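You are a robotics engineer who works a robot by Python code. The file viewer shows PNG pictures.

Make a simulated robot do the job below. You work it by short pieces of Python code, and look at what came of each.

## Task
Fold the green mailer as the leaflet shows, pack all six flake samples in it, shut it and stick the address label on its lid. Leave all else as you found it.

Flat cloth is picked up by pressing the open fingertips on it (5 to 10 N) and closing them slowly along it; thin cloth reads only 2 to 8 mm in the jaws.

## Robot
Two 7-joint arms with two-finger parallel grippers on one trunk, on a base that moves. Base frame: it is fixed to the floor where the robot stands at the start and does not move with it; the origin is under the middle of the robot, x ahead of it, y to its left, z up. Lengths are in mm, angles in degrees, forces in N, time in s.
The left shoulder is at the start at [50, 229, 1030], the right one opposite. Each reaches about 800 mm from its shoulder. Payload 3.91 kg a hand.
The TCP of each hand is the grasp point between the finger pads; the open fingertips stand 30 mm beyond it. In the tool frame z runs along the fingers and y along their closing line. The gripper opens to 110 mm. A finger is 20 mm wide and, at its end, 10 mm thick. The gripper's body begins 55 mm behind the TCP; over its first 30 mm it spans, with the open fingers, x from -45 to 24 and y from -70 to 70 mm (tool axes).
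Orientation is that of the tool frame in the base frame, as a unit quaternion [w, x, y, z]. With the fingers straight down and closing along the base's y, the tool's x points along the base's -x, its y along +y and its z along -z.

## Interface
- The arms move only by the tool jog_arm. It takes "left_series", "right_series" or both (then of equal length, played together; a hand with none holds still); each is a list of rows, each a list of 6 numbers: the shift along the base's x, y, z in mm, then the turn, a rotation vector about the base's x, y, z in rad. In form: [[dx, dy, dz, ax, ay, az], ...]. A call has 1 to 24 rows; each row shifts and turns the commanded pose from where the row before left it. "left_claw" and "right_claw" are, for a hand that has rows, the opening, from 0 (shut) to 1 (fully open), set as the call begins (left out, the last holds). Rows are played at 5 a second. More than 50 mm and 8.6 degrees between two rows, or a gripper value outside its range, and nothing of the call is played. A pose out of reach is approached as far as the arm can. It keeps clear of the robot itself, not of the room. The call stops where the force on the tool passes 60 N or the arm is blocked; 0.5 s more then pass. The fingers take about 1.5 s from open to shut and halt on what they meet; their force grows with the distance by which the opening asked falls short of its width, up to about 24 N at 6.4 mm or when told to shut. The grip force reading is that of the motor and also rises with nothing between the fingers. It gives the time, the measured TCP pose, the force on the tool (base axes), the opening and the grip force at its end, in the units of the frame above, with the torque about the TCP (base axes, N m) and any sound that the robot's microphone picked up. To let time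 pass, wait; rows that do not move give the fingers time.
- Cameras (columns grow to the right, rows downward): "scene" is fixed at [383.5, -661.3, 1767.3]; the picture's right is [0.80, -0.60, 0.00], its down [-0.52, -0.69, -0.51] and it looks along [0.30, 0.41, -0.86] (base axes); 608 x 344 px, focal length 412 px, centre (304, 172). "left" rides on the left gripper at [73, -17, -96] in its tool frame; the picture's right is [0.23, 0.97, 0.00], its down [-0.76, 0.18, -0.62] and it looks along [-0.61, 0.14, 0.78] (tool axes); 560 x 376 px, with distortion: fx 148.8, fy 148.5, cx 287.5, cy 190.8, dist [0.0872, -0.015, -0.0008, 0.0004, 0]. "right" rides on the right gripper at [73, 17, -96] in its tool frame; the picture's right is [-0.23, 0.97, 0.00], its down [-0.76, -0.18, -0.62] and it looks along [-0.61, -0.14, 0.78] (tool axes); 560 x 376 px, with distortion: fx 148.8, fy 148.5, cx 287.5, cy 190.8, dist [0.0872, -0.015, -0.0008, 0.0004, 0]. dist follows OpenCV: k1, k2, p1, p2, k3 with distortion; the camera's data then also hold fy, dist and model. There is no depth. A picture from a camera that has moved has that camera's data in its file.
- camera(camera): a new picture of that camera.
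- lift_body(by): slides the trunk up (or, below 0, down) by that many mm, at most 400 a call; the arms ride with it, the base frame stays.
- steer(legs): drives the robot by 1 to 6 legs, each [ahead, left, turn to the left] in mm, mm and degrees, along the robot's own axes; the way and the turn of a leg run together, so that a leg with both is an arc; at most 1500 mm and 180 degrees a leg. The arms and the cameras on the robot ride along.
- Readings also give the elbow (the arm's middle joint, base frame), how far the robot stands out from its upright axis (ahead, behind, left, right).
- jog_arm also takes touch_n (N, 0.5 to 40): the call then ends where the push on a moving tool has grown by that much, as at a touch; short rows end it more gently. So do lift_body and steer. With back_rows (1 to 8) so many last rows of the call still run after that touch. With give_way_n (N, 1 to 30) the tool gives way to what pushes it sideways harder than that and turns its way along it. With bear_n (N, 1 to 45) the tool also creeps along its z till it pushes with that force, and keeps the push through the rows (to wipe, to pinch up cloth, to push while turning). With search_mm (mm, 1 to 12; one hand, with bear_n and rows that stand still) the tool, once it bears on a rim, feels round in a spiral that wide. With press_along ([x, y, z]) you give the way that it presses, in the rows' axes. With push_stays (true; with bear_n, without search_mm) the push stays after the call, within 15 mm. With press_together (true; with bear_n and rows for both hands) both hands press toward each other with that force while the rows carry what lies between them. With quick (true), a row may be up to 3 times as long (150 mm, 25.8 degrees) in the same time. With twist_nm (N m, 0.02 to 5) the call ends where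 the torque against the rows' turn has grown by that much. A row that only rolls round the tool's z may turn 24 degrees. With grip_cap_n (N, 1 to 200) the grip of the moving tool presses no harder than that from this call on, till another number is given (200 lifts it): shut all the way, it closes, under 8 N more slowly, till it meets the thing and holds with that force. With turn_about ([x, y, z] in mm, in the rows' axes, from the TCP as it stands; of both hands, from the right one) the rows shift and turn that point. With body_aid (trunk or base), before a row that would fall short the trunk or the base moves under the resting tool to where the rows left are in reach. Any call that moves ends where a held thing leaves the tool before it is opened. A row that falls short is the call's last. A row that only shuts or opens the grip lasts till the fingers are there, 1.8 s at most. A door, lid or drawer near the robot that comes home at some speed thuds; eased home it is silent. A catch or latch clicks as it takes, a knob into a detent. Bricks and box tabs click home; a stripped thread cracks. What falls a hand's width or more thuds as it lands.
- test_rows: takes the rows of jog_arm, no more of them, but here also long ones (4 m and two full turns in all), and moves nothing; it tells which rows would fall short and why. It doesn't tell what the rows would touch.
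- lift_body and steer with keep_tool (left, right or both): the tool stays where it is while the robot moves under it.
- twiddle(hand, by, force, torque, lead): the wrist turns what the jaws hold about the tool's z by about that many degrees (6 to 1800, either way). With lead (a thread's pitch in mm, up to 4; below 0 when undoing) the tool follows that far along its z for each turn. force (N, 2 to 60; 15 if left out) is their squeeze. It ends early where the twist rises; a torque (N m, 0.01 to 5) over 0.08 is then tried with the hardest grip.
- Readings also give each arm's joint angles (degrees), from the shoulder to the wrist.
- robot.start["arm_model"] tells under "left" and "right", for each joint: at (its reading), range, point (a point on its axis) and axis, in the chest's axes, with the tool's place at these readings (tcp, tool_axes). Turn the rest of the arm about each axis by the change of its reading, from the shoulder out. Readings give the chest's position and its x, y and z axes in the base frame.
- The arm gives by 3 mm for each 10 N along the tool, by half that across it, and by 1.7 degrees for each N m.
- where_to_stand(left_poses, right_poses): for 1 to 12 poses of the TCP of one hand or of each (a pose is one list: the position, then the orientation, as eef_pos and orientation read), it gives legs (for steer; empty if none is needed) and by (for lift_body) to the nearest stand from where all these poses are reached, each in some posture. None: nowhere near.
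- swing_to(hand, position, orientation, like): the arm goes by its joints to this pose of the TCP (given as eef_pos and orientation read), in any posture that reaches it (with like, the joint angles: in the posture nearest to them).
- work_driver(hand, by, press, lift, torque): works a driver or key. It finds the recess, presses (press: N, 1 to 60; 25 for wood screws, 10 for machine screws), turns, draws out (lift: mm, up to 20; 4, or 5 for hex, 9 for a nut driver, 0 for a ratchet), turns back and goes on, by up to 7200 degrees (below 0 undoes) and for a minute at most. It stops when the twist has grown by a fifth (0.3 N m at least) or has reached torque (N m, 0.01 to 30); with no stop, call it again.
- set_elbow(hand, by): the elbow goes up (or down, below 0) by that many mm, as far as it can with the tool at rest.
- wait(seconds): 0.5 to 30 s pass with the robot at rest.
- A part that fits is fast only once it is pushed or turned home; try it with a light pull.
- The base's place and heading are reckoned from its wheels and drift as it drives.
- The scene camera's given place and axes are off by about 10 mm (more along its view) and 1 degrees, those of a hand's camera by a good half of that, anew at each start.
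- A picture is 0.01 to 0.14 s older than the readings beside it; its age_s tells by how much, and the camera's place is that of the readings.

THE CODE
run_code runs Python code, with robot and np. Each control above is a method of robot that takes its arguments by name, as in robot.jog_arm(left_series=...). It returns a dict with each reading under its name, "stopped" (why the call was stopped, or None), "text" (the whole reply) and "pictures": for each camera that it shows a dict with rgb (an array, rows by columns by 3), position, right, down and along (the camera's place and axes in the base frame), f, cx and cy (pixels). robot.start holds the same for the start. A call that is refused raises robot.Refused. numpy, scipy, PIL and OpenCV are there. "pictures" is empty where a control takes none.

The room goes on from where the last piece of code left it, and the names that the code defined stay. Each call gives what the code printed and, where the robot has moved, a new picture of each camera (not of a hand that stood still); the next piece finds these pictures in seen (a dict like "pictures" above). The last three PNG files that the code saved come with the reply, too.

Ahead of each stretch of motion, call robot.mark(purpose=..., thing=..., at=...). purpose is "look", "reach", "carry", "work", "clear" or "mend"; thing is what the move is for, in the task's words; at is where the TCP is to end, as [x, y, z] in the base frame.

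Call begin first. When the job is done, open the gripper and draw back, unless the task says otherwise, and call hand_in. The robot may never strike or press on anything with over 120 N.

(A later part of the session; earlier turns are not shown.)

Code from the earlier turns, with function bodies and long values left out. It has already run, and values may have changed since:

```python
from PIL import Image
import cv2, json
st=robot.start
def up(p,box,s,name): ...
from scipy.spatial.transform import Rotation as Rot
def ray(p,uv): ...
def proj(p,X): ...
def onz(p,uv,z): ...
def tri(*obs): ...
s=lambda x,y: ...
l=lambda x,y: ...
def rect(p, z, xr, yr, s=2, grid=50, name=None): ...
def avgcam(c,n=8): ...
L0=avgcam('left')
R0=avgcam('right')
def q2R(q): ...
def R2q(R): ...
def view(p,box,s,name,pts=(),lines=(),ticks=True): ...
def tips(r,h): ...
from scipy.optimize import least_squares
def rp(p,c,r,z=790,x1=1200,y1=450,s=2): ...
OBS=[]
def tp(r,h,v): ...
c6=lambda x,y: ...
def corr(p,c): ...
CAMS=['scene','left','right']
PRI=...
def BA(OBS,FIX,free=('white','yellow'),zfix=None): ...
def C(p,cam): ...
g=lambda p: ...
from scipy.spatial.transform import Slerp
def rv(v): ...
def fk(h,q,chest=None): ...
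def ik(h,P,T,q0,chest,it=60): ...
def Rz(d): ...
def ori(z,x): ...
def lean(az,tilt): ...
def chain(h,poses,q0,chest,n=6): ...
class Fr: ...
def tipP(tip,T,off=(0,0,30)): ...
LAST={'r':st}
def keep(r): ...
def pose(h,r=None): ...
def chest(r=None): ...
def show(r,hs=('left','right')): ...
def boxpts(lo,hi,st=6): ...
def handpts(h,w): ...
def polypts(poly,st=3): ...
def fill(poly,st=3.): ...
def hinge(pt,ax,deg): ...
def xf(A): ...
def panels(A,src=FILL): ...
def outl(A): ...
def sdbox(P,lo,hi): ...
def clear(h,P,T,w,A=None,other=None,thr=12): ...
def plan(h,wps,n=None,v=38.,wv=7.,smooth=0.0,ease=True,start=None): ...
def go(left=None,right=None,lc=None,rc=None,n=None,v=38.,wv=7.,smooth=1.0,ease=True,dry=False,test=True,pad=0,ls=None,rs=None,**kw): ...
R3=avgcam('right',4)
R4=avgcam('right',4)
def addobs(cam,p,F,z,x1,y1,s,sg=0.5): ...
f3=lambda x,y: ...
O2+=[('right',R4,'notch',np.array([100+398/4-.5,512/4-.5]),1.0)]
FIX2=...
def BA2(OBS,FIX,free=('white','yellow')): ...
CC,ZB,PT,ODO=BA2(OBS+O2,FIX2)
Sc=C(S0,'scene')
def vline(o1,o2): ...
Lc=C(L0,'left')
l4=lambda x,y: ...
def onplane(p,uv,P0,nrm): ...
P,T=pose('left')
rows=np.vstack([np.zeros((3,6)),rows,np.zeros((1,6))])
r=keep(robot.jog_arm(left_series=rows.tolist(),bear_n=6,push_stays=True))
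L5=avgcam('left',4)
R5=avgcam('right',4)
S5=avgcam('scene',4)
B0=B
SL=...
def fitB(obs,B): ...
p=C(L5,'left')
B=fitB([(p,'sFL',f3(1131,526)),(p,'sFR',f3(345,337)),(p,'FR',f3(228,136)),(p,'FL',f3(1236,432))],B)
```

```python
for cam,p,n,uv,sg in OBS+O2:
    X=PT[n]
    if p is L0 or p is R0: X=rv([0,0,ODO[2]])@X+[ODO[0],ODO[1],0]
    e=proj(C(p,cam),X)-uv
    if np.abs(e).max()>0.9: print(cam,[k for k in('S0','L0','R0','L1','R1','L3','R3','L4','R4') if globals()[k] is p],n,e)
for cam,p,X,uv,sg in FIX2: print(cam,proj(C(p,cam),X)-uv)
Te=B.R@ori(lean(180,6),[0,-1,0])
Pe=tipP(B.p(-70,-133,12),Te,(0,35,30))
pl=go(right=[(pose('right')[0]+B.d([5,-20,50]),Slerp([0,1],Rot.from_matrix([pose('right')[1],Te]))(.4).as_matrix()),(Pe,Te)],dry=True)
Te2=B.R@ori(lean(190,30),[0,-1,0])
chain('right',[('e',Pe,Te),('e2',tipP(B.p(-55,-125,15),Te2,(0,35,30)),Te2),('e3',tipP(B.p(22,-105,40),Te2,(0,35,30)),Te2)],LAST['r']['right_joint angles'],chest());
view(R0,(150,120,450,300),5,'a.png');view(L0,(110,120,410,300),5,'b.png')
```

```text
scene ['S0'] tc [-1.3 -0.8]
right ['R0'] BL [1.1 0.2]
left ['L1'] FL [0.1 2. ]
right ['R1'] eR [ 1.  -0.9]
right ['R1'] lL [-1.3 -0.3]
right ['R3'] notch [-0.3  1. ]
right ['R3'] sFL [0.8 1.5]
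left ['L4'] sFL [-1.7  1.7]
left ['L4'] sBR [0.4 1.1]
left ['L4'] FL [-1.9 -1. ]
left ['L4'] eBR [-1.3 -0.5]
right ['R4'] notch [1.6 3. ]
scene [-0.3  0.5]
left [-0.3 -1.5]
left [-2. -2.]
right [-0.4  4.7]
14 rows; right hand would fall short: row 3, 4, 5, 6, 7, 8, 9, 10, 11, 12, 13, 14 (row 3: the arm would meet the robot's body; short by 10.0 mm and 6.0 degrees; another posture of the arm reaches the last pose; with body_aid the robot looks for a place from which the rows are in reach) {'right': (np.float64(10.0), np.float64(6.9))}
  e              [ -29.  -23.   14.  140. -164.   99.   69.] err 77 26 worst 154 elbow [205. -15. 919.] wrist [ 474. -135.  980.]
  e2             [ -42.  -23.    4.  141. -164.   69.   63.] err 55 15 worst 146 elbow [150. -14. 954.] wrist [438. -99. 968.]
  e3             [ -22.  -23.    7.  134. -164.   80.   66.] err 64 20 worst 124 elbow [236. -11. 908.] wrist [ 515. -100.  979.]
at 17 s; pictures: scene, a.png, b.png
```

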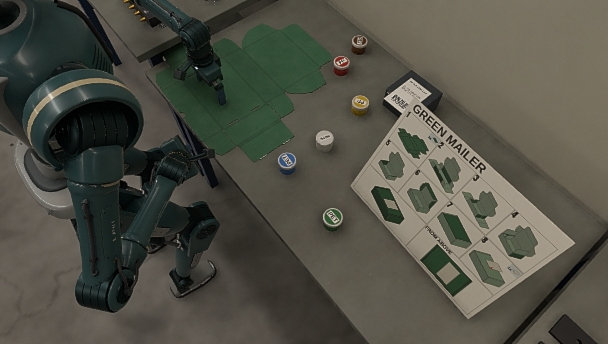

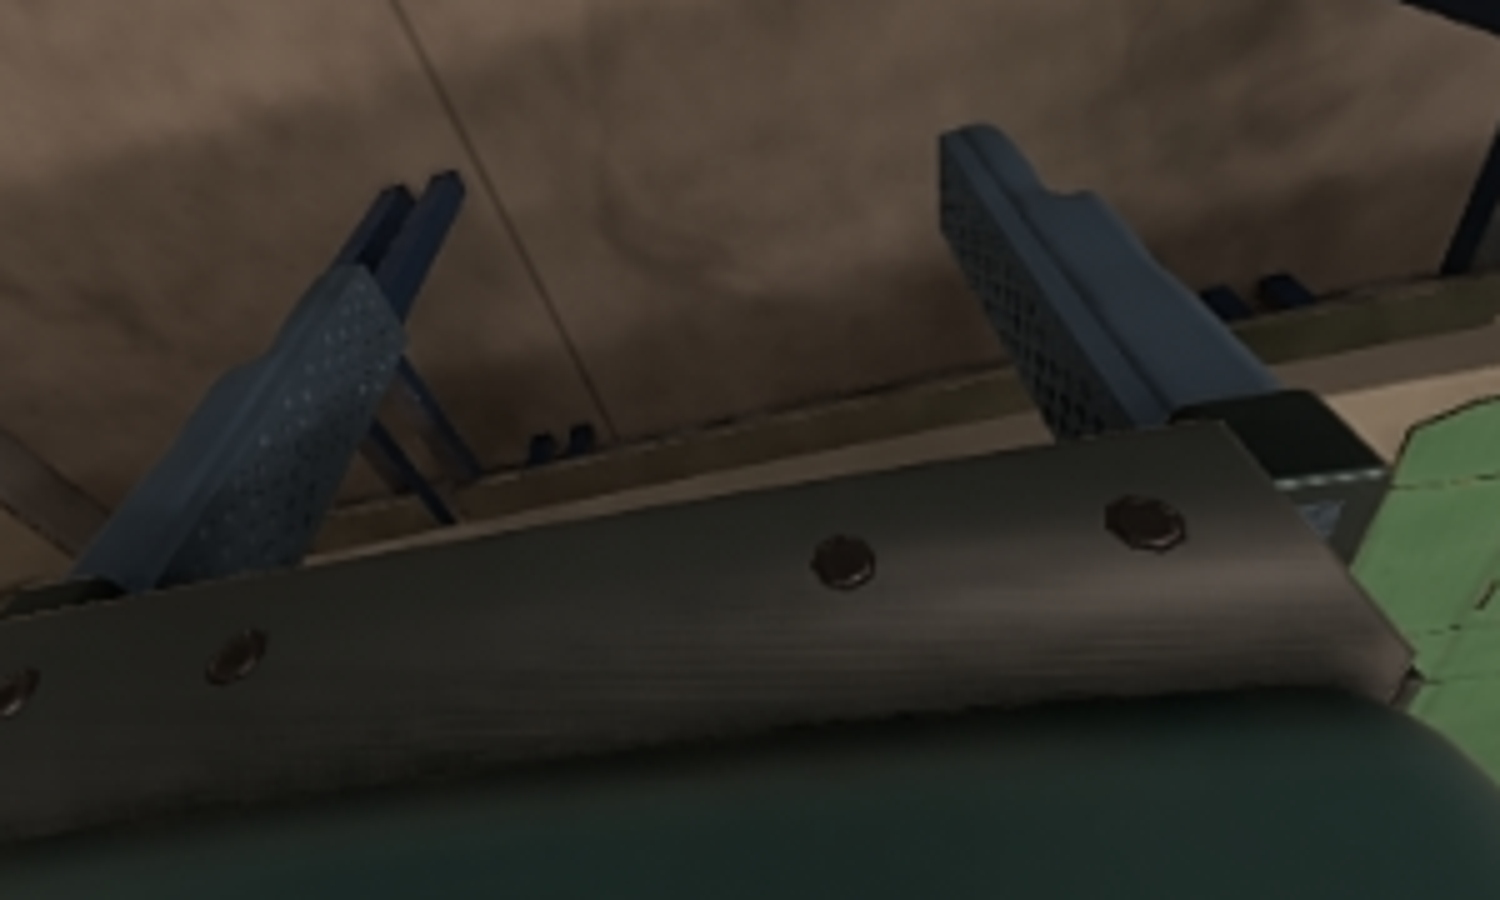

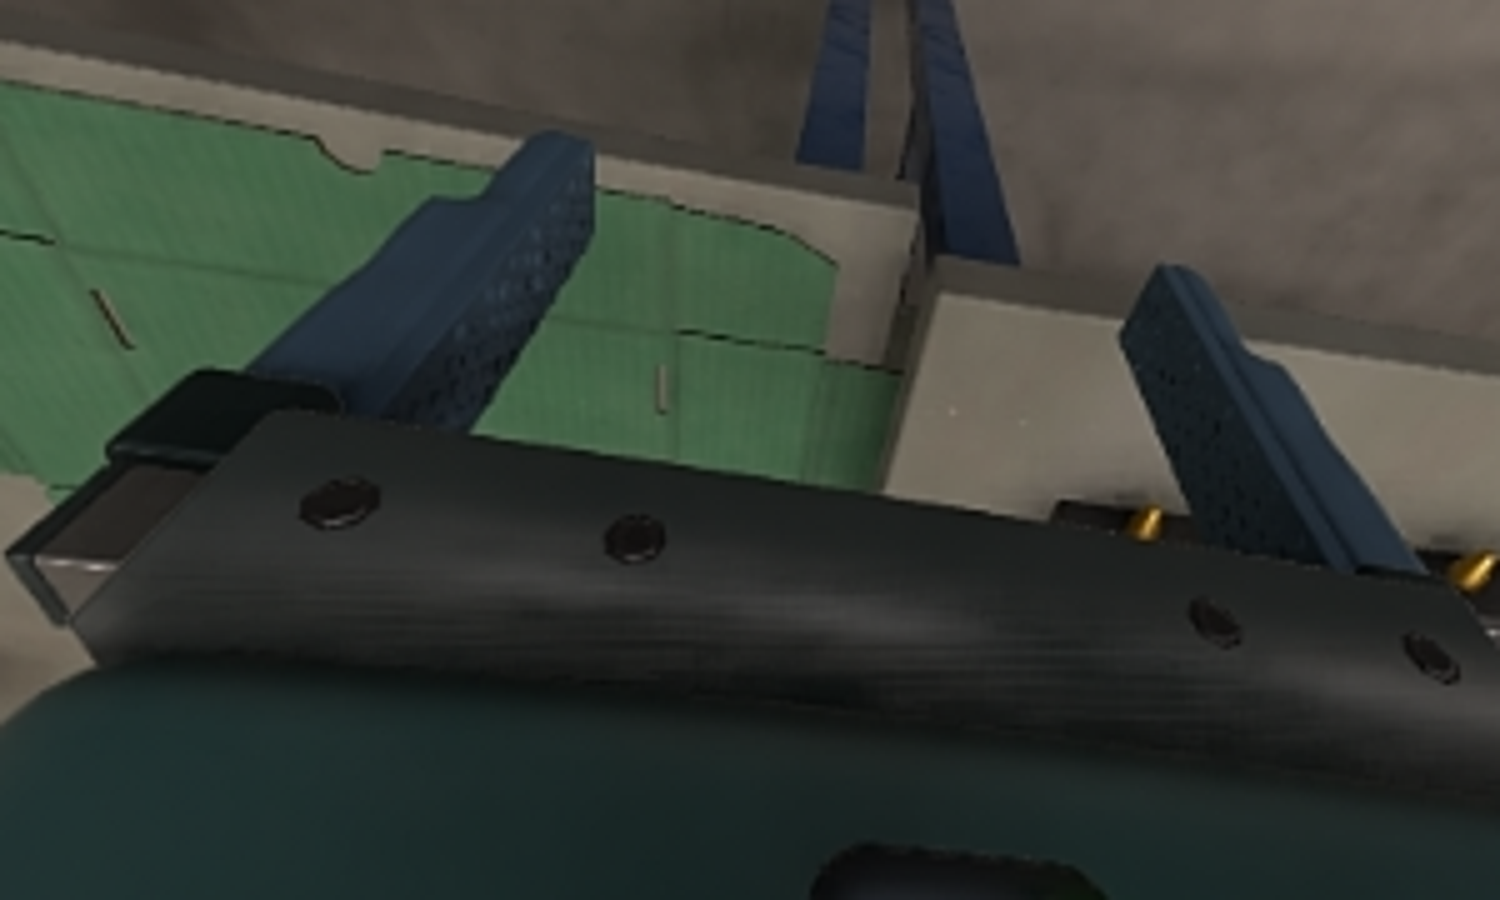

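```python
r5=lambda x,y:np.array([150+x/5-.5,120+y/5-.5]);l5=lambda x,y:np.array([110+x/5-.5,120+y/5-.5])
# own-gripper features: name, side (sign of tool y), pixel
GF={'right':[('s1',1,r5(844,562)),('s2',1,r5(1145,522)),('s1',-1,r5(237,657)),('s2',-1,r5(8,692)),('c',1,r5(1222,421)),('pn',1,r5(940,135)),('pf',1,r5(940,232)),('pn',-1,r5(361,263)),('pf',-1,r5(406,325))],
    'left':[('s1',-1,l5(636,538)),('s2',-1,l5(340,502)),('s1',1,l5(1215,622)),('s2',1,l5(1431,657)),('c',-1,l5(272,409)),('pn',-1,l5(595,141)),('pf',-1,l5(595,238)),('pn',1,l5(1161,263)),('pf',1,l5(1118,334))]}
def BA3(OBS,FIX,free=('white','yellow')):
    names=sorted({o[2] for o in OBS});old={id(L0),id(R0)};pics=list({id(o[1]):o[1] for o in OBS if o[0]!='scene'}.values())
    x0=[np.zeros(18),[782.4,0,0,0],[24,-62,20,40,24,50,-55],np.zeros(6*len(pics))];k0=29+6*len(pics)
    for n in names:
        o=[o for o in OBS if o[2]==n][-1]; x0.append(onz(o[1],o[3],820 if n in free else 782))
    x0=np.concatenate(x0)
    def res(x):
        Cc={c:x[6*i:6*i+6] for i,c in enumerate(CAMS)};z=x[18];P={n:x[k0+3*i:k0+3+3*i] for i,n in enumerate(names)}
        E={id(p):x[29+6*i:35+6*i] for i,p in enumerate(pics)}
        r=[Cc[c]/PRI[c] for c in CAMS]+[x[19:22]/[8,8,.01],[(z-782.4)/.7]]+[e/[.002,.002,.002,.8,.8,.8] for e in E.values()]
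        sx,sz,y1,y2,cx,cy,cz=x[22:29];G=dict(s1=[sx,y1,sz],s2=[sx,y2,sz],c=[cx,cy,cz],pn=[9.5,55,29.5],pf=[-9.5,55,29.5])
        r.append([(sx-24)/3,(cx-24)/3,(cz+55)/3])
        for h,p in(('left',L0),('right',R0)):
            pc=corr(p,Cc[h])
            for n,sg,uv in GF[h]: r.append((proj(pc,tp(st,h,np.array(G[n])*[1,sg,1]))-uv)/(0.7))
        cache={}
        def cp(cam,p):
            if id(p) not in cache: cache[id(p)]=corr(p,Cc[cam]+E.get(id(p),0))
            return cache[id(p)]
        for cam,p,n,uv,sg in OBS:
            X=P[n]
            if id(p) in old: X=rv([0,0,x[21]])@X+[x[19],x[20],0]
            r.append((proj(cp(cam,p),X)-uv)/sg)
        for cam,p,X,uv,sg in FIX: r.append((proj(cp(cam,p),X)-uv)/sg)
        for n in names:
            if n not in free: r.append([(P[n][2]-z+(2 if n=='tc' else 0))/0.5])
        return np.concatenate(r)
    so=least_squares(res,x0,loss='soft_l1',x_scale='jac',max_nfev=40);x=so.x
    print('cost',so.cost,len(so.fun),'z',x[18],'odo',x[19:21],np.degrees(x[21]),'G',x[22:29])
    Cc={c:x[6*i:6*i+6] for i,c in enumerate(CAMS)}
    for c in CAMS: print(c,np.degrees(Cc[c][:3]).round(2).tolist(),Cc[c][3:])
    print(x[29:k0].reshape(-1,6)*[57,57,57,1,1,1])
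    k=18+4+6*len(pics)+3;print((so.fun[k:k+36]*.7).reshape(-1,2).T)
    return Cc,x[18],{n:x[k0+3*i:k0+3+3*i] for i,n in enumerate(names)},x[19:22]
CC,ZB,PT,ODO=BA3(OBS+O2,FIX2[:1])
Te=B.R@ori(lean(180,6),[0,1,0])
Pe=tipP(B.p(-70,-133,12),Te,(0,-35,30))
for f,dv in((.4,[5,-20,50]),(.5,[10,-40,70])):
    pl=go(right=[(pose('right')[0]+B.d(dv),Slerp([0,1],Rot.from_matrix([pose('right')[1],Te]))(f).as_matrix()),(Pe,Te)],dry=True)
Te2=B.R@ori(lean(190,30),[0,1,0])
chain('right',[('e',Pe,Te),('e2',tipP(B.p(-55,-125,15),Te2,(0,-35,30)),Te2),('e3',tipP(B.p(22,-105,40),Te2,(0,-35,30)),Te2)],LAST['r']['right_joint angles'],chest());
```

```text
cost 55.19467808411159 291 z 782.1284744049685 odo [-3.3 -5.3] 0.13626300305401057 G [ 22.8 -63.5  25.1  45.7  23.   54.4 -55.7]
scene [-1.7, -0.1, 0.05] [0.9 5.8 4.1]
left [0.14, 0.17, 0.1] [ 1.3  3.3 -5.6]
right [-0.45, 0.1, 0.57] [ 7.8  0.1 -1.2]
[[-0.  -0.1 -0.  -0.1  0.2 -0.4]
 [-0.   0.1  0.   0.2  0.2 -0.2]
 [ 0.   0.   0.1  0.3 -0.3  0.2]
 [ 0.2 -0.2  0.1  0.5 -0.5 -0.1]
 [ 0.   0.1 -0.   0.7 -0.2 -0.3]
 [-0.1  0.2 -0.   1.  -0.3 -9.1]
 [-0.  -0.  -0.  -0.2 -0.2  0.2]
 [ 0.  -0.   0.  -0.2 -0.2 -0.2]]
[[-0.3  0.  -0.1  0.1 -0.1  0.3  0.7 -0.5  0.1 -0.  -0.2  0.2 -0.1 -0.1 -0.8 -0.3  0.7  0.9]
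 [-0.   0.1 -0.1 -0.1  0.1  0.5 -0.7  0.2  0.6 -0.2 -0.1 -0.1  0.9 -0.1  0.2 -0.5  0.2  2.7]]
17 rows; every row is in reach {'right': (np.float64(8.0), np.float64(6.7))}
17 rows; every row is in reach {'right': (np.float64(10.0), np.float64(6.7))}
  e              [  47.   39.  -84.  129. -135.   94.   -2.] err 0 0 worst 0 elbow [ 528. -294. 1009.] wrist [ 543.    6. 1017.]
  e2             [  64.   37. -114.  139. -163.   89.   22.] err 0 0 worst 0 elbow [ 568. -286. 1059.] wrist [ 469.   -7. 1005.]
  e3             [  75.   34. -109.  129. -148.   80.   16.] err 0 0 worst 0 elbow [ 594. -272. 1104.] wrist [ 545.   15. 1030.]
at 17 s; pictures: scene
```

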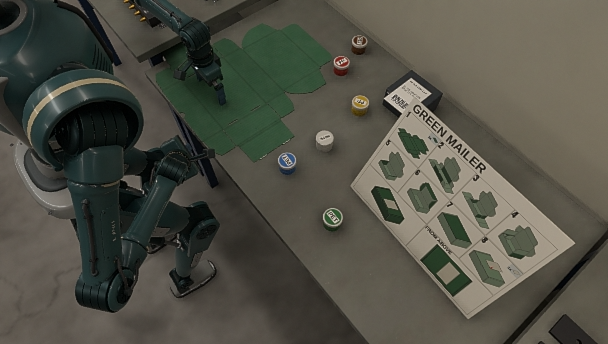

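```python
O2=[o for o in O2 if not(o[1] is R3 and o[2]=='eR')]
CC,ZB,PT,ODO=BA3(OBS+O2,FIX2[:1])
fc=(PT['FL']+PT['FR'])/2;dv=(PT['FL']-PT['FR'])+(PT['BL']-PT['BR'])+(PT['sFL']-PT['sFR'])+(PT['sBL']-PT['sBR'])
B0=Fr([fc[0],fc[1],782.4],np.degrees(np.arctan2(-dv[0],dv[1])));print(B0.o,B0.yaw)
for n in('FL','BR','sFL','sBR','rn','tc','hL','eR'): print(n,B0.inv(PT[n]))
SL=dict(sFL=(36.2,113.8),sFR=(36.2,-113.8),sBL=(117.1,113.8),sBR=(117.1,-113.8),FL=(0,119),FR=(0,-119),BL=(154,119),BR=(154,-119))
p=C(L5,'left')
B=fitB([(p,'sFL',f3(1131,526)),(p,'sFR',f3(345,337)),(p,'FR',f3(228,136)),(p,'FL',f3(1236,432))],B)
Td=B.R@ori([0,0,-1],[-1,0,0]);Te=B.R@ori(lean(180,6),[0,1,0]);Pe=tipP(B.p(-69,-133,8),Te,(0,-35,30))
LW=[(pose('left')[0]+[0,0,8],pose('left')[1]),(B.p(100,45,38),Td),(B.p(100,45,32),Td)]
RW=[(pose('right')[0]+B.d([8,-20,55]),Slerp([0,1],Rot.from_matrix([pose('right')[1],Te]))(.45).as_matrix()),(Pe+B.d([-4,0,8]),Te),(Pe,Te)]
pl=go(left=LW,right=RW,dry=True,smooth=0.1)
for i in range(0,len(pl['right']),2): print(i,clear('right',*pl['right'][i],70,{},(*pl['left'][i],110)))
```

```text
cost 36.46329126338283 289 z 781.729124849776 odo [-3.8 -2.9] -0.03450211432892674 G [ 22.9 -63.5  24.9  45.4  23.2  53.9 -55.9]
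scene [-1.68, -0.19, -0.11] [3.8 6.2 4.4]
left [0.26, 0.18, 0.05] [ 1.3  3.5 -5.3]
right [-0.31, 0.02, 0.56] [ 7.8  0.4 -0.8]
[[-0.  -0.1 -0.  -0.1  0.2 -0.6]
 [-0.1  0.2  0.1  0.2  0.4 -0.3]
 [ 0.   0.   0.1  0.3 -0.4  0.2]
 [ 0.  -0.1  0.   0.  -0.1 -0. ]
 [ 0.   0.1 -0.1  0.5 -0.5 -0.4]
 [ 0.1 -0.1  0.  -0.4 -0.6 -0.5]
 [ 0.  -0.  -0.  -0.4 -0.4  0.1]
 [ 0.  -0.   0.   0.  -0.1 -0.1]]
[[-0.3  0.1 -0.1  0.  -0.   0.2  0.5 -0.5  0.1 -0.  -0.1  0.2 -0.1 -0.  -0.4  0.1  0.8  1. ]
 [-0.   0.  -0.   0.1  0.   0.4 -0.7  0.3  0.8 -0.3 -0.1 -0.2  0.8 -0.1  0.1 -0.5  0.2  2.8]]
[609.  147.4 782.4] 2.6145099411153225
FL [  0.  119.8  -0.5]
BR [ 153.4 -121.3   -0.6]
sFL [ 35.9 113.3  -0.6]
sBR [ 116.9 -115.4   -0.6]
rn [   5.9 -265.5   -0.8]
tc [-83.5 212.5  -2.8]
hL [221.9 109.2  -0.7]
eR [ -50.3 -192.5   -1. ]
fit [598.  140.    1.9] res [ 0.7  0.8  0.6  0.8  0.3 -1.  -1.7 -1.4]
17 rows; every row is in reach {'left': (np.float64(4.0), np.float64(0.1)), 'right': (np.float64(10.0), np.float64(6.8))}
0 {}
2 {}
4 {}
6 {'fing:table': 5}
8 {'fing:table': 8, 'fing:feR': 8}
10 {'fing:table': 9, 'fing:feR': 7}
12 {}
14 {}
16 {}
at 17 s; pictures: scene
```

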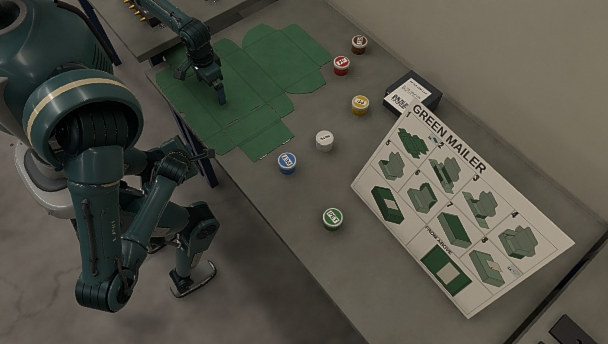

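```python
sl=lambda A_,B_,f:Slerp([0,1],Rot.from_matrix([A_,B_]))(f).as_matrix()
RW=[(pose('right')[0]+B.d([-3,-15,55]),sl(pose('right')[1],Te,.3)),(Pe+B.d([-8,0,12]),sl(pose('right')[1],Te,.8)),(Pe,Te)]
pl=go(left=LW,right=RW,dry=True,smooth=0.1)
cl=[clear('right',*pl['right'][i],70,{},(*pl['left'][i],110)) for i in range(len(pl['right']))];print(cl)
assert min([9]+[v for c in cl[:-3] for v in c.values()])>=8
robot.mark(purpose='mend',thing='green mailer front wall',at=Pe.tolist())
r=go(left=LW,right=RW,rc=70,smooth=0.1)
r=keep(robot.jog_arm(left_series=[[0,0,-0.7,0,0,0]]*3+[[0]*6]*2,bear_n=14,push_stays=True));show(r)
R6=avgcam('right',4);L6=avgcam('left',4)
rect(C(R6,'right'),782,(490,640),(-90,130),7,grid=10,name='a.png')
view(C(R6,'right'),(150,40,430,260),5,'b.png',pts=tips(r,'right'),lines=outl({}))
```

```text
17 rows; every row is in reach {'left': (np.float64(4.0), np.float64(0.1)), 'right': (np.float64(12.0), np.float64(6.7))}
[{}, {}, {}, {}, {}, {}, {'fing:table': 11}, {'fing:table': 8, 'fing:feR': 8}, {'fing:table': 6, 'fing:feR': 6}, {'fing:table': 10, 'fing:feR': 7}, {'fing:feR': 11}, {}, {}, {}, {}, {}, {'fing:front': 11, 'fing:feR': 11}, {'fing:table': 10, 'fing:front': 9, 'fing:feR': 9}]
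Traceback (most recent call last):
  File "code26", line 6, in <module>
    assert min([9]+[v for c in cl[:-3] for v in c.values()])>=8
           ^^^^^^^^^^^^^^^^^^^^^^^^^^^^^^^^^^^^^^^^^^^^^^^^^^^^
AssertionError
at 17 s; pictures: scene
```

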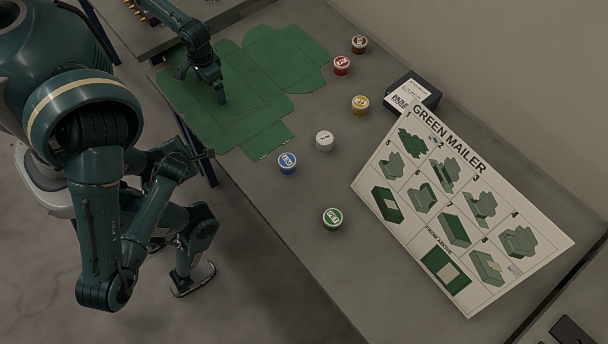

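```python
RW=[(pose('right')[0]+B.d([-3,-15,70]),sl(pose('right')[1],Te,.3)),(Pe+B.d([-8,0,20]),sl(pose('right')[1],Te,.8)),(Pe,Te)]
pl=go(left=LW,right=RW,dry=True,smooth=0.1)
cl=[clear('right',*pl['right'][i],70,{},(*pl['left'][i],110)) for i in range(len(pl['right']))];print(cl)
assert min([9]+[v for c in cl[:-3] for v in c.values()])>=8
robot.mark(purpose='mend',thing='green mailer front wall',at=Pe.tolist())
r=go(left=LW,right=RW,rc=70,smooth=0.1)
r=keep(robot.jog_arm(left_series=[[0,0,-0.7,0,0,0]]*3+[[0]*6]*2,bear_n=14,push_stays=True));show(r)
R6=avgcam('right',4);L6=avgcam('left',4)
rect(C(R6,'right'),782,(490,640),(-90,130),7,grid=10,name='a.png')
view(C(R6,'right'),(150,40,430,260),5,'b.png',pts=tips(r,'right'),lines=outl({}))
```

```text
17 rows; every row is in reach {'left': (np.float64(4.0), np.float64(0.1)), 'right': (np.float64(15.0), np.float64(6.7))}
[{}, {}, {}, {}, {}, {}, {}, {}, {}, {}, {}, {}, {}, {}, {}, {}, {}, {'fing:table': 10, 'fing:front': 9, 'fing:feR': 9}]
t 20.7 stopped: None | chest [269.7, 100.4, 1180.1] [273.4, 104.7, 2.7]
 l tcp [696.4 188.2 812.5] tipB [100.   44.9   0.1] F [-0.6, -0.3, 1.8] M [-0.01, -0.01, -0.02] w 110.0 g 0.1 q [64, 24, -89, 93, 66, -82, 70]
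 r tcp [565.1   6.3 822.5] tipB [ -34.3 -132.6   10.3] F [-0.4, 0.7, -0.2] M [0.0, 0.0, -0.01] w 70.0 g 0.0 q [33, 36, -70, 128, -142, 101, -12]
  ["left joints allow a turn about the tool's z of: [240.0, -140.0]", "right joints allow a turn about the tool's z of: [210.0, -210.0]"]
t 21.8 stopped: None | chest [268.6, 100.7, 1179.7] [273.4, 104.7, 2.7]
 l tcp [696.4 188.2 812.4] tipB [100.   44.9   0. ] F [-4.0, 2.7, 15.9] M [0.05, 0.09, -0.04] w 110.0 g 0.0 q [64, 24, -89, 92, 66, -82, 69]
 r tcp [564.4   5.7 823.5] tipB [ -35.1 -133.1   11.3] F [-0.7, -0.5, 0.4] M [0.0, 0.0, 0.01] w 70.0 g 0.1 q [33, 36, -70, 128, -142, 101, -12]
  ["left joints allow a turn about the tool's z of: [240.0, -140.0]"]
at 22 s; pictures: scene, right, left, a.png, b.png
```

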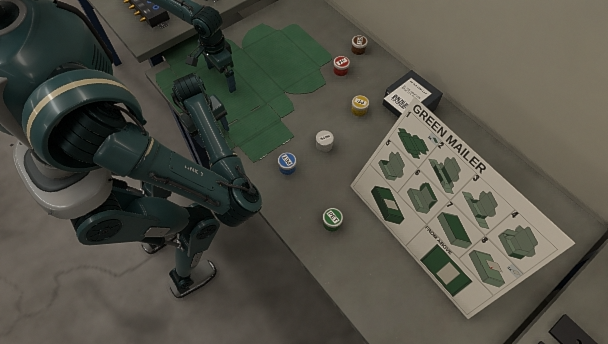

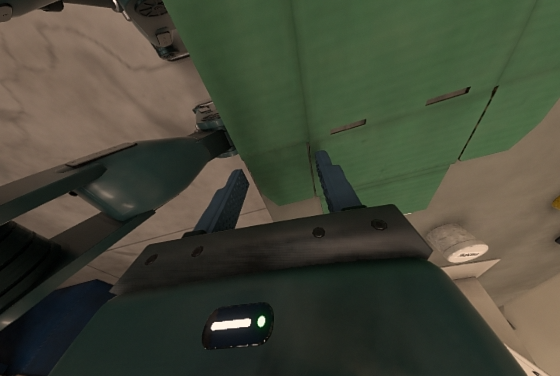

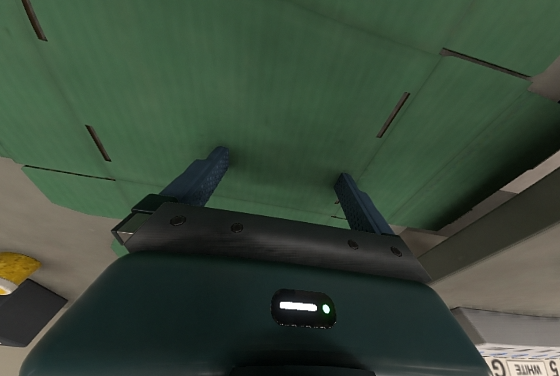

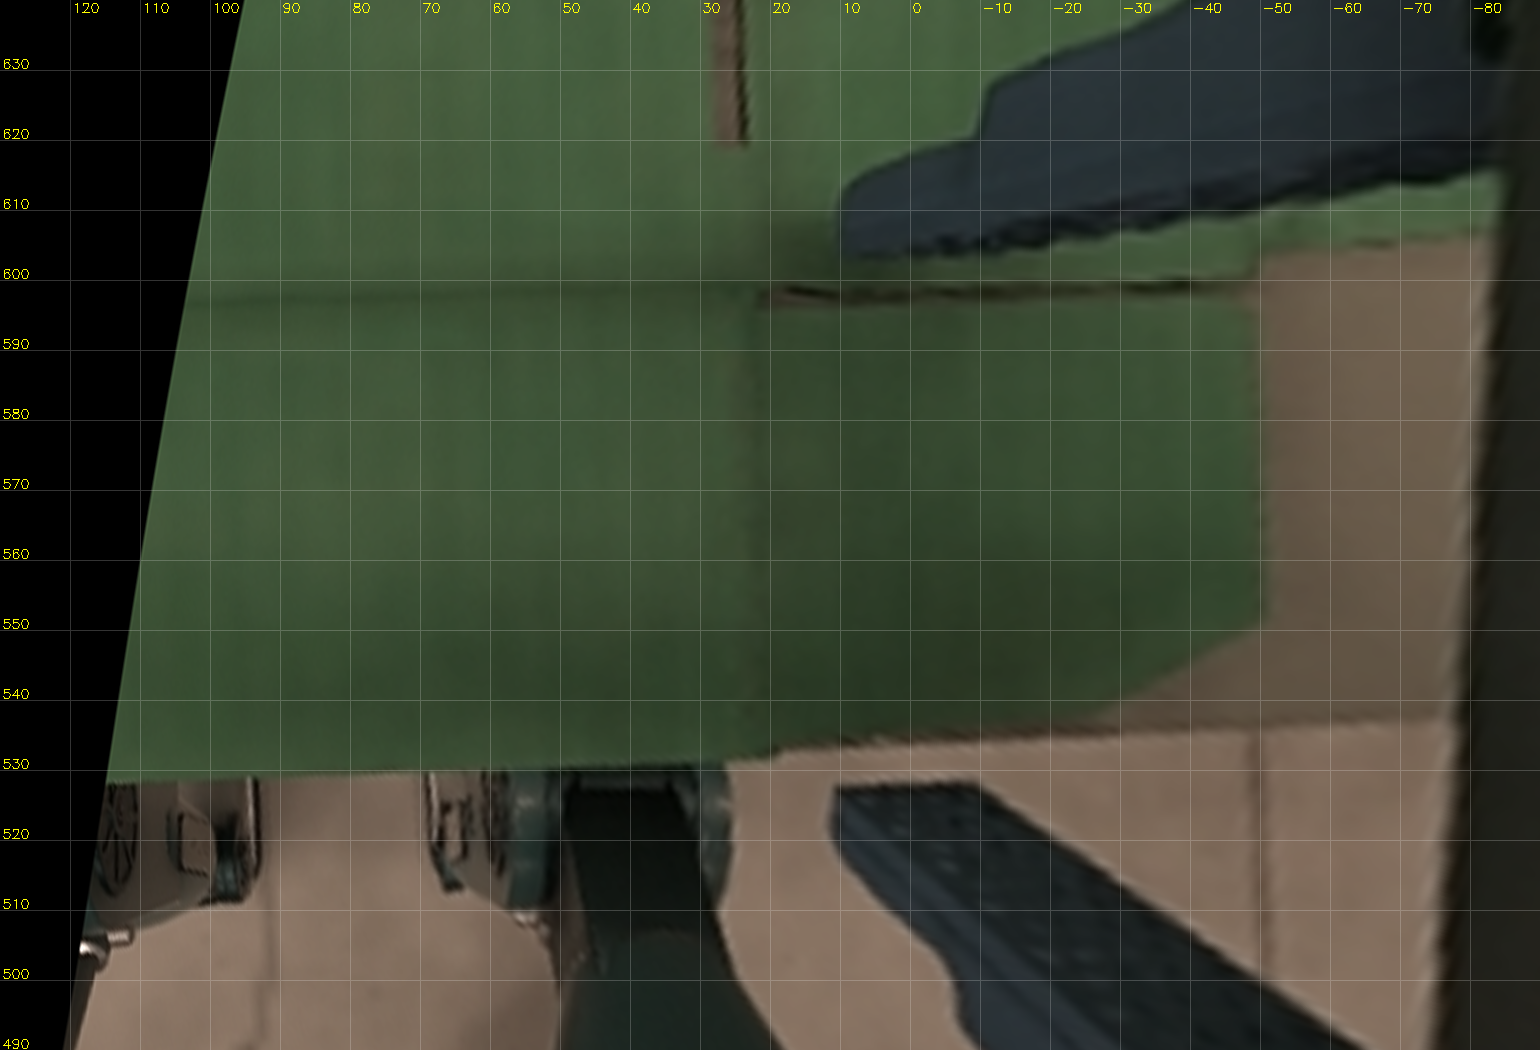

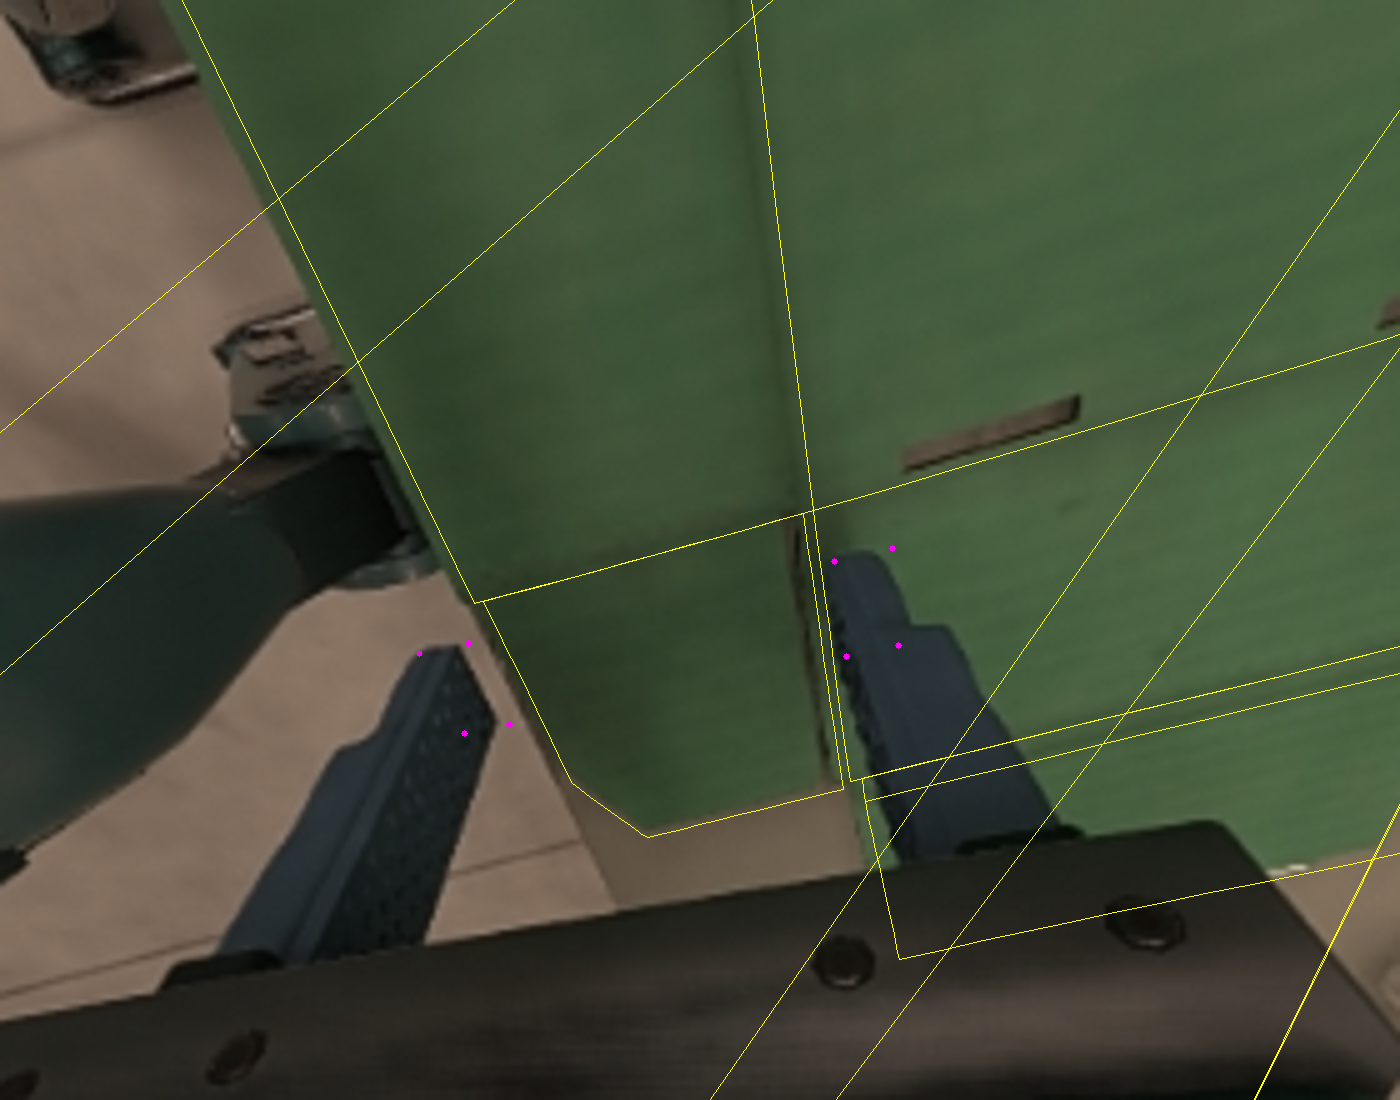

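```python
pad=lambda h,sg,w,r=None: tp(r or LAST['r'],h,[0,sg*w/2,30])
print(B.inv(pad('right',-1,70)))
robot.mark(purpose='work',thing='green mailer front wall',at=tipP(B.p(-60,-104,16),Te,(0,-35,30)).tolist())
r=go(right=[(tipP(B.p(-73,-112,4),Te,(0,-35,30)),Te),(tipP(B.p(-72.5,-104,-4),Te,(0,-35,30)),Te)],n=4,smooth=0.05,ease=False)
print(B.inv(pad('right',-1,70)))
rows=[[0]*6]*4+[list(B.d([0,0,1.2]))+[0,0,0]]*4+[list(B.d([.2,0,2]))+[0,0,0]]*2+[list(B.d([.5,0,2.5]))+[0,0,0]]*3
r=keep(robot.jog_arm(right_series=rows,bear_n=3,press_along=B.d([1,0,0]).tolist()));show(r)
print(B.inv(pad('right',-1,70)))
```

```text
[ -69.9 -133.1    7.7]
t 23.1 stopped: None | chest [270.7, 100.4, 1181.1] [273.4, 104.7, 2.7]
 r tcp [559.8  36.9 810.3] tipB [ -38.4 -102.    -1.9] F [-0.7, 0.2, -0.2] M [0.01, -0.02, 0.03] w 70.0 g 0.1 q [39, 31, -79, 124, -142, 98, -5]
  ["right joints allow a turn about the tool's z of: [200.0, -210.0]"]
[ -73.1 -102.    -5.8]
t 26.2 stopped: None | chest [270.6, 100.4, 1181.1] [273.4, 104.7, 2.7]
 l tcp [696.6 188.1 812.4] tipB [100.2  44.8   0. ] F [-2.6, 2.3, 14.4] M [0.06, 0.09, 0.05] w 110.0 g 0.0 q [64, 24, -89, 92, 66, -82, 69]
 r tcp [569.9  37.8 827.5] tipB [ -28.2 -101.3   15.3] F [0.7, 0.0, 0.3] M [0.02, -0.01, 0.01] w 70.0 g 0.1 q [41, 31, -77, 125, -139, 100, -5]
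  ["right joints allow a turn about the tool's z of: [200.0, -210.0]"]
[ -63.  -101.3   11.4]
at 26 s; pictures: scene, right
```

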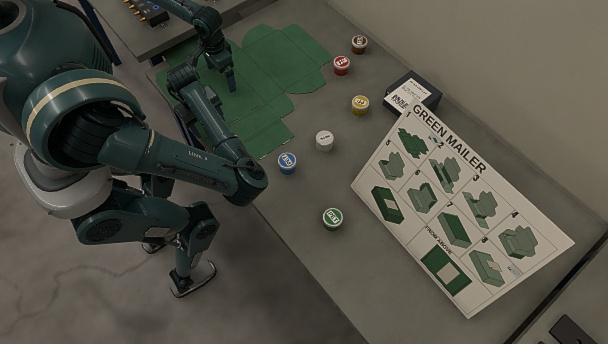

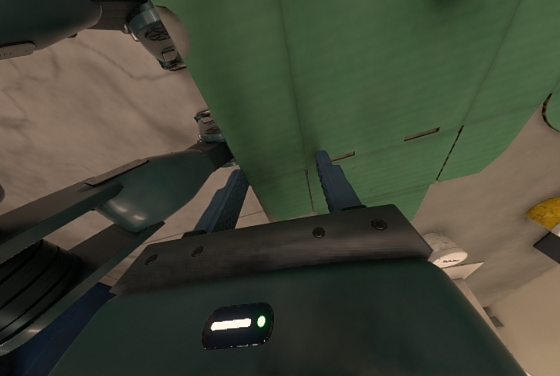

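```python
def view(p,box,s,name,pts=(),lines=(),gam=1.0,col=(255,255,0)):
    rgb=p['rgb'] if gam==1 else (255*(p['rgb']/255.)**gam).astype(np.uint8)
    im=Image.fromarray(rgb).crop(box); im=np.array(im.resize((im.width*s,im.height*s),Image.BICUBIC));ov=im.copy()
    f=lambda uv:(int(round((uv[0]+.5-box[0])*s)),int(round((uv[1]+.5-box[1])*s)))
    for X in pts: cv2.circle(ov,f(proj(p,X)),3,(255,0,255),-1)
    for ln in lines:
        ln=np.array(ln,float)
        for a,b in zip(ln[:-1],ln[1:]):
            X=np.linspace(a,b,14);d=X-p['position'];ok=(d@p['along'])/np.linalg.norm(d,axis=1)>0.41
            if ok.sum()>1: cv2.polylines(ov,[np.int32([f(u) for u in proj(p,X[ok])])],False,col,1)
    Image.fromarray(cv2.addWeighted(im,.35,ov,.65,0)).save(name)
R7=avgcam('right',4);L7=avgcam('left',4)
view(C(R7,'right'),(150,40,430,260),5,'a.png',pts=tips(r,'right'),lines=outl({'front':20}),gam=.7)
view(C(L7,'left'),(0,0,560,250),3,'b.png',lines=outl({'front':20}),gam=.7)
```

```text
at 26 s; pictures: a.png, b.png
```

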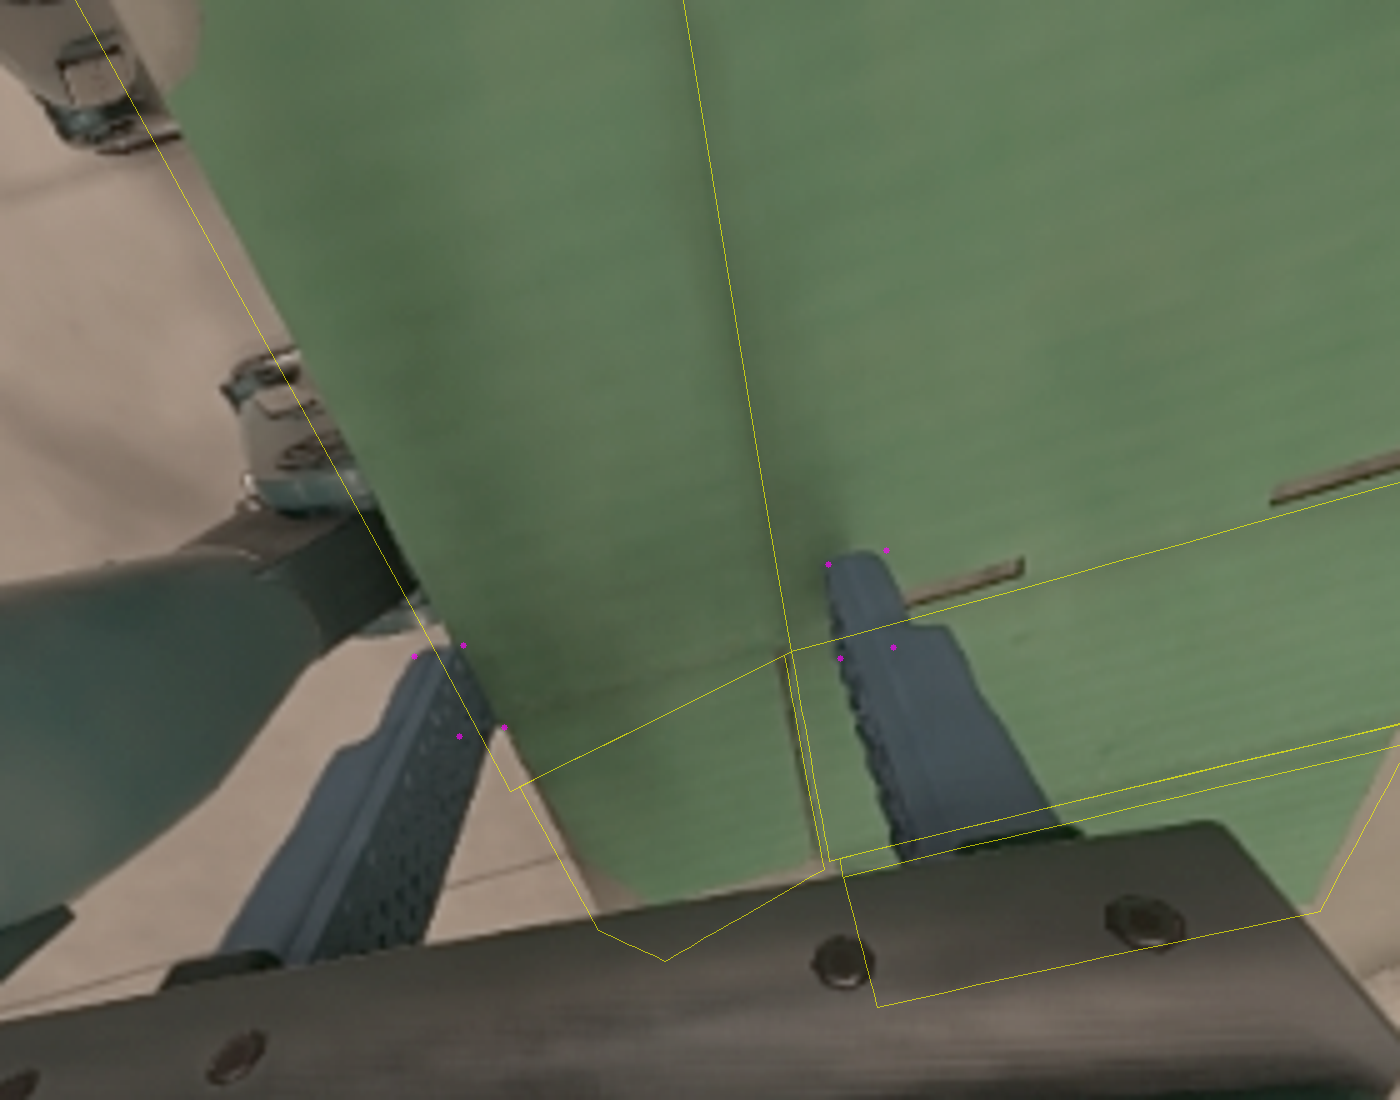

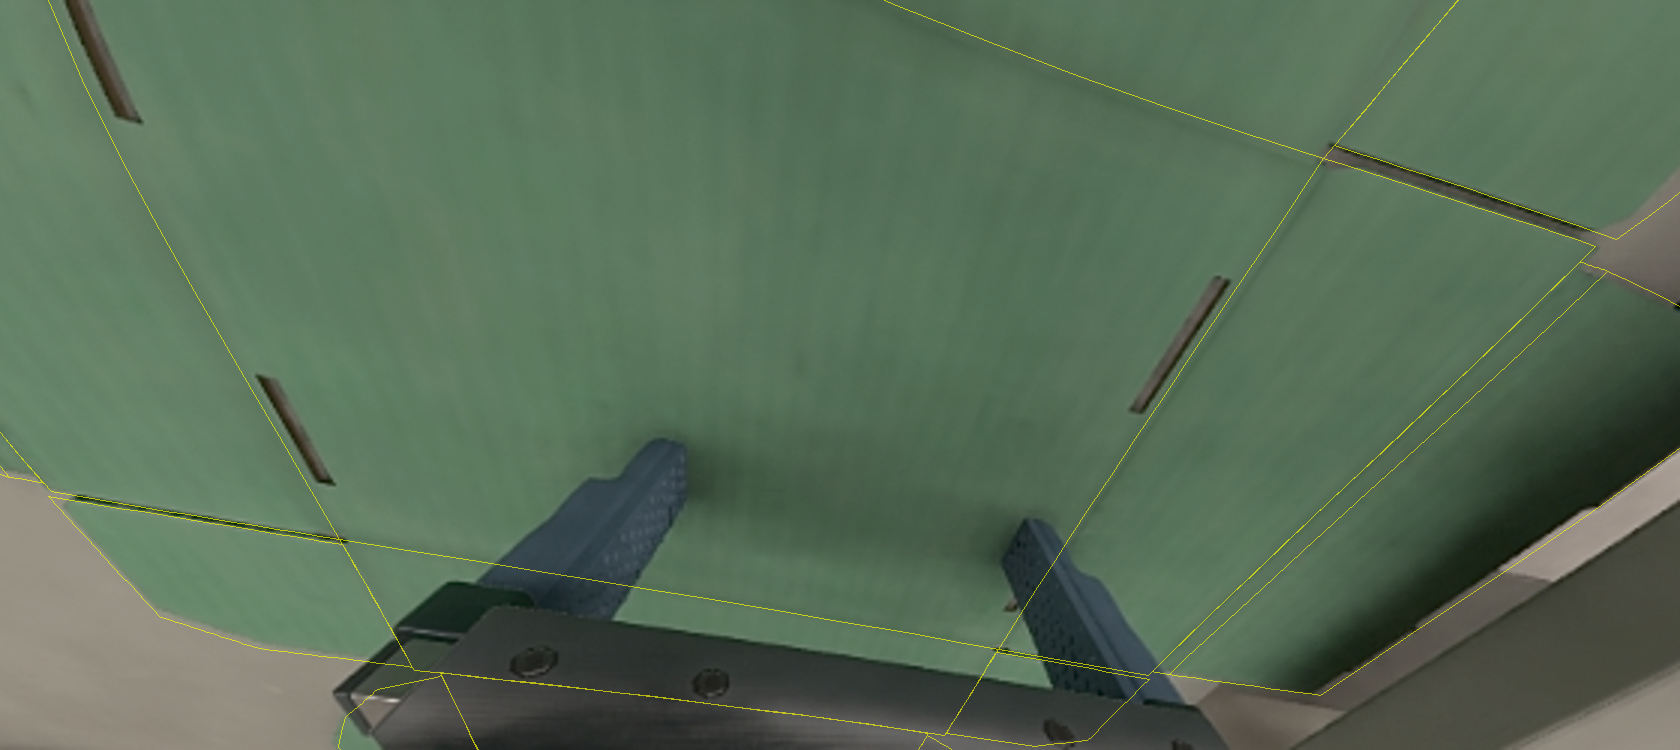

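```python
robot.mark(purpose='mend',thing='green mailer front wall',at=tipP(B.p(-69,-103,-4),Te,(0,-35,30)).tolist())
r=go(right=[(tipP(B.p(-72,-103,6),Te,(0,-35,30)),Te),(tipP(B.p(-72,-103,-4),Te,(0,-35,30)),Te)],n=4,smooth=0.05,ease=False)
print(B.inv(pad('right',-1,70)))
r=keep(robot.jog_arm(right_series=[list(B.d([0.9,0,0]))+[0,0,0]]*9,touch_n=3));show(r)
print(B.inv(pad('right',-1,70)))
R8=avgcam('right',4)
view(C(R8,'right'),(190,120,310,220),10,'a.png',pts=tips(r,'right'),gam=.7)
```

```text
t 27.8 stopped: None | chest [270.6, 100.4, 1181.1] [273.4, 104.7, 2.7]
 r tcp [560.3  34.5 812.5] tipB [ -38.1 -104.2    0.3] F [0.3, -0.1, -0.6] M [0.01, 0.0, 0.05] w 70.0 g 0.1 q [39, 32, -79, 125, -141, 98, -5]
  ["right joints allow a turn about the tool's z of: [200.0, -210.0]"]
[ -73.  -104.2   -3.3]
t 29.4 stopped: stopped in row 5 (right hand): the force on the tool changed by as much as was asked; the commanded pose now lies on the row's line, as far along as the tool got | chest [270.5, 100.3, 1181.1] [273.4, 104.7, 2.7]
 l tcp [696.6 188.1 812.4] tipB [100.2  44.8   0. ] F [-2.9, 1.3, 14.1] M [0.06, 0.08, 0.02] w 110.0 g 0.1 q [64, 24, -89, 92, 66, -82, 69]
 r tcp [563.4  35.  812.3] tipB [ -35.  -103.8    0.1] F [-1.1, -2.2, 0.1] M [-0.02, 0.05, 0.06] w 70.3 g 0.6 q [40, 32, -79, 124, -140, 98, -6]
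  ["right joints allow a turn about the tool's z of: [200.0, -210.0]", "stopped in row 5 (right hand): the force on the tool changed by as much as was asked; the commanded pose now lies on the row's line, as far along as the tool got"]
[ -69.8 -103.9   -3.5]
at 29 s; pictures: scene, right, a.png
```

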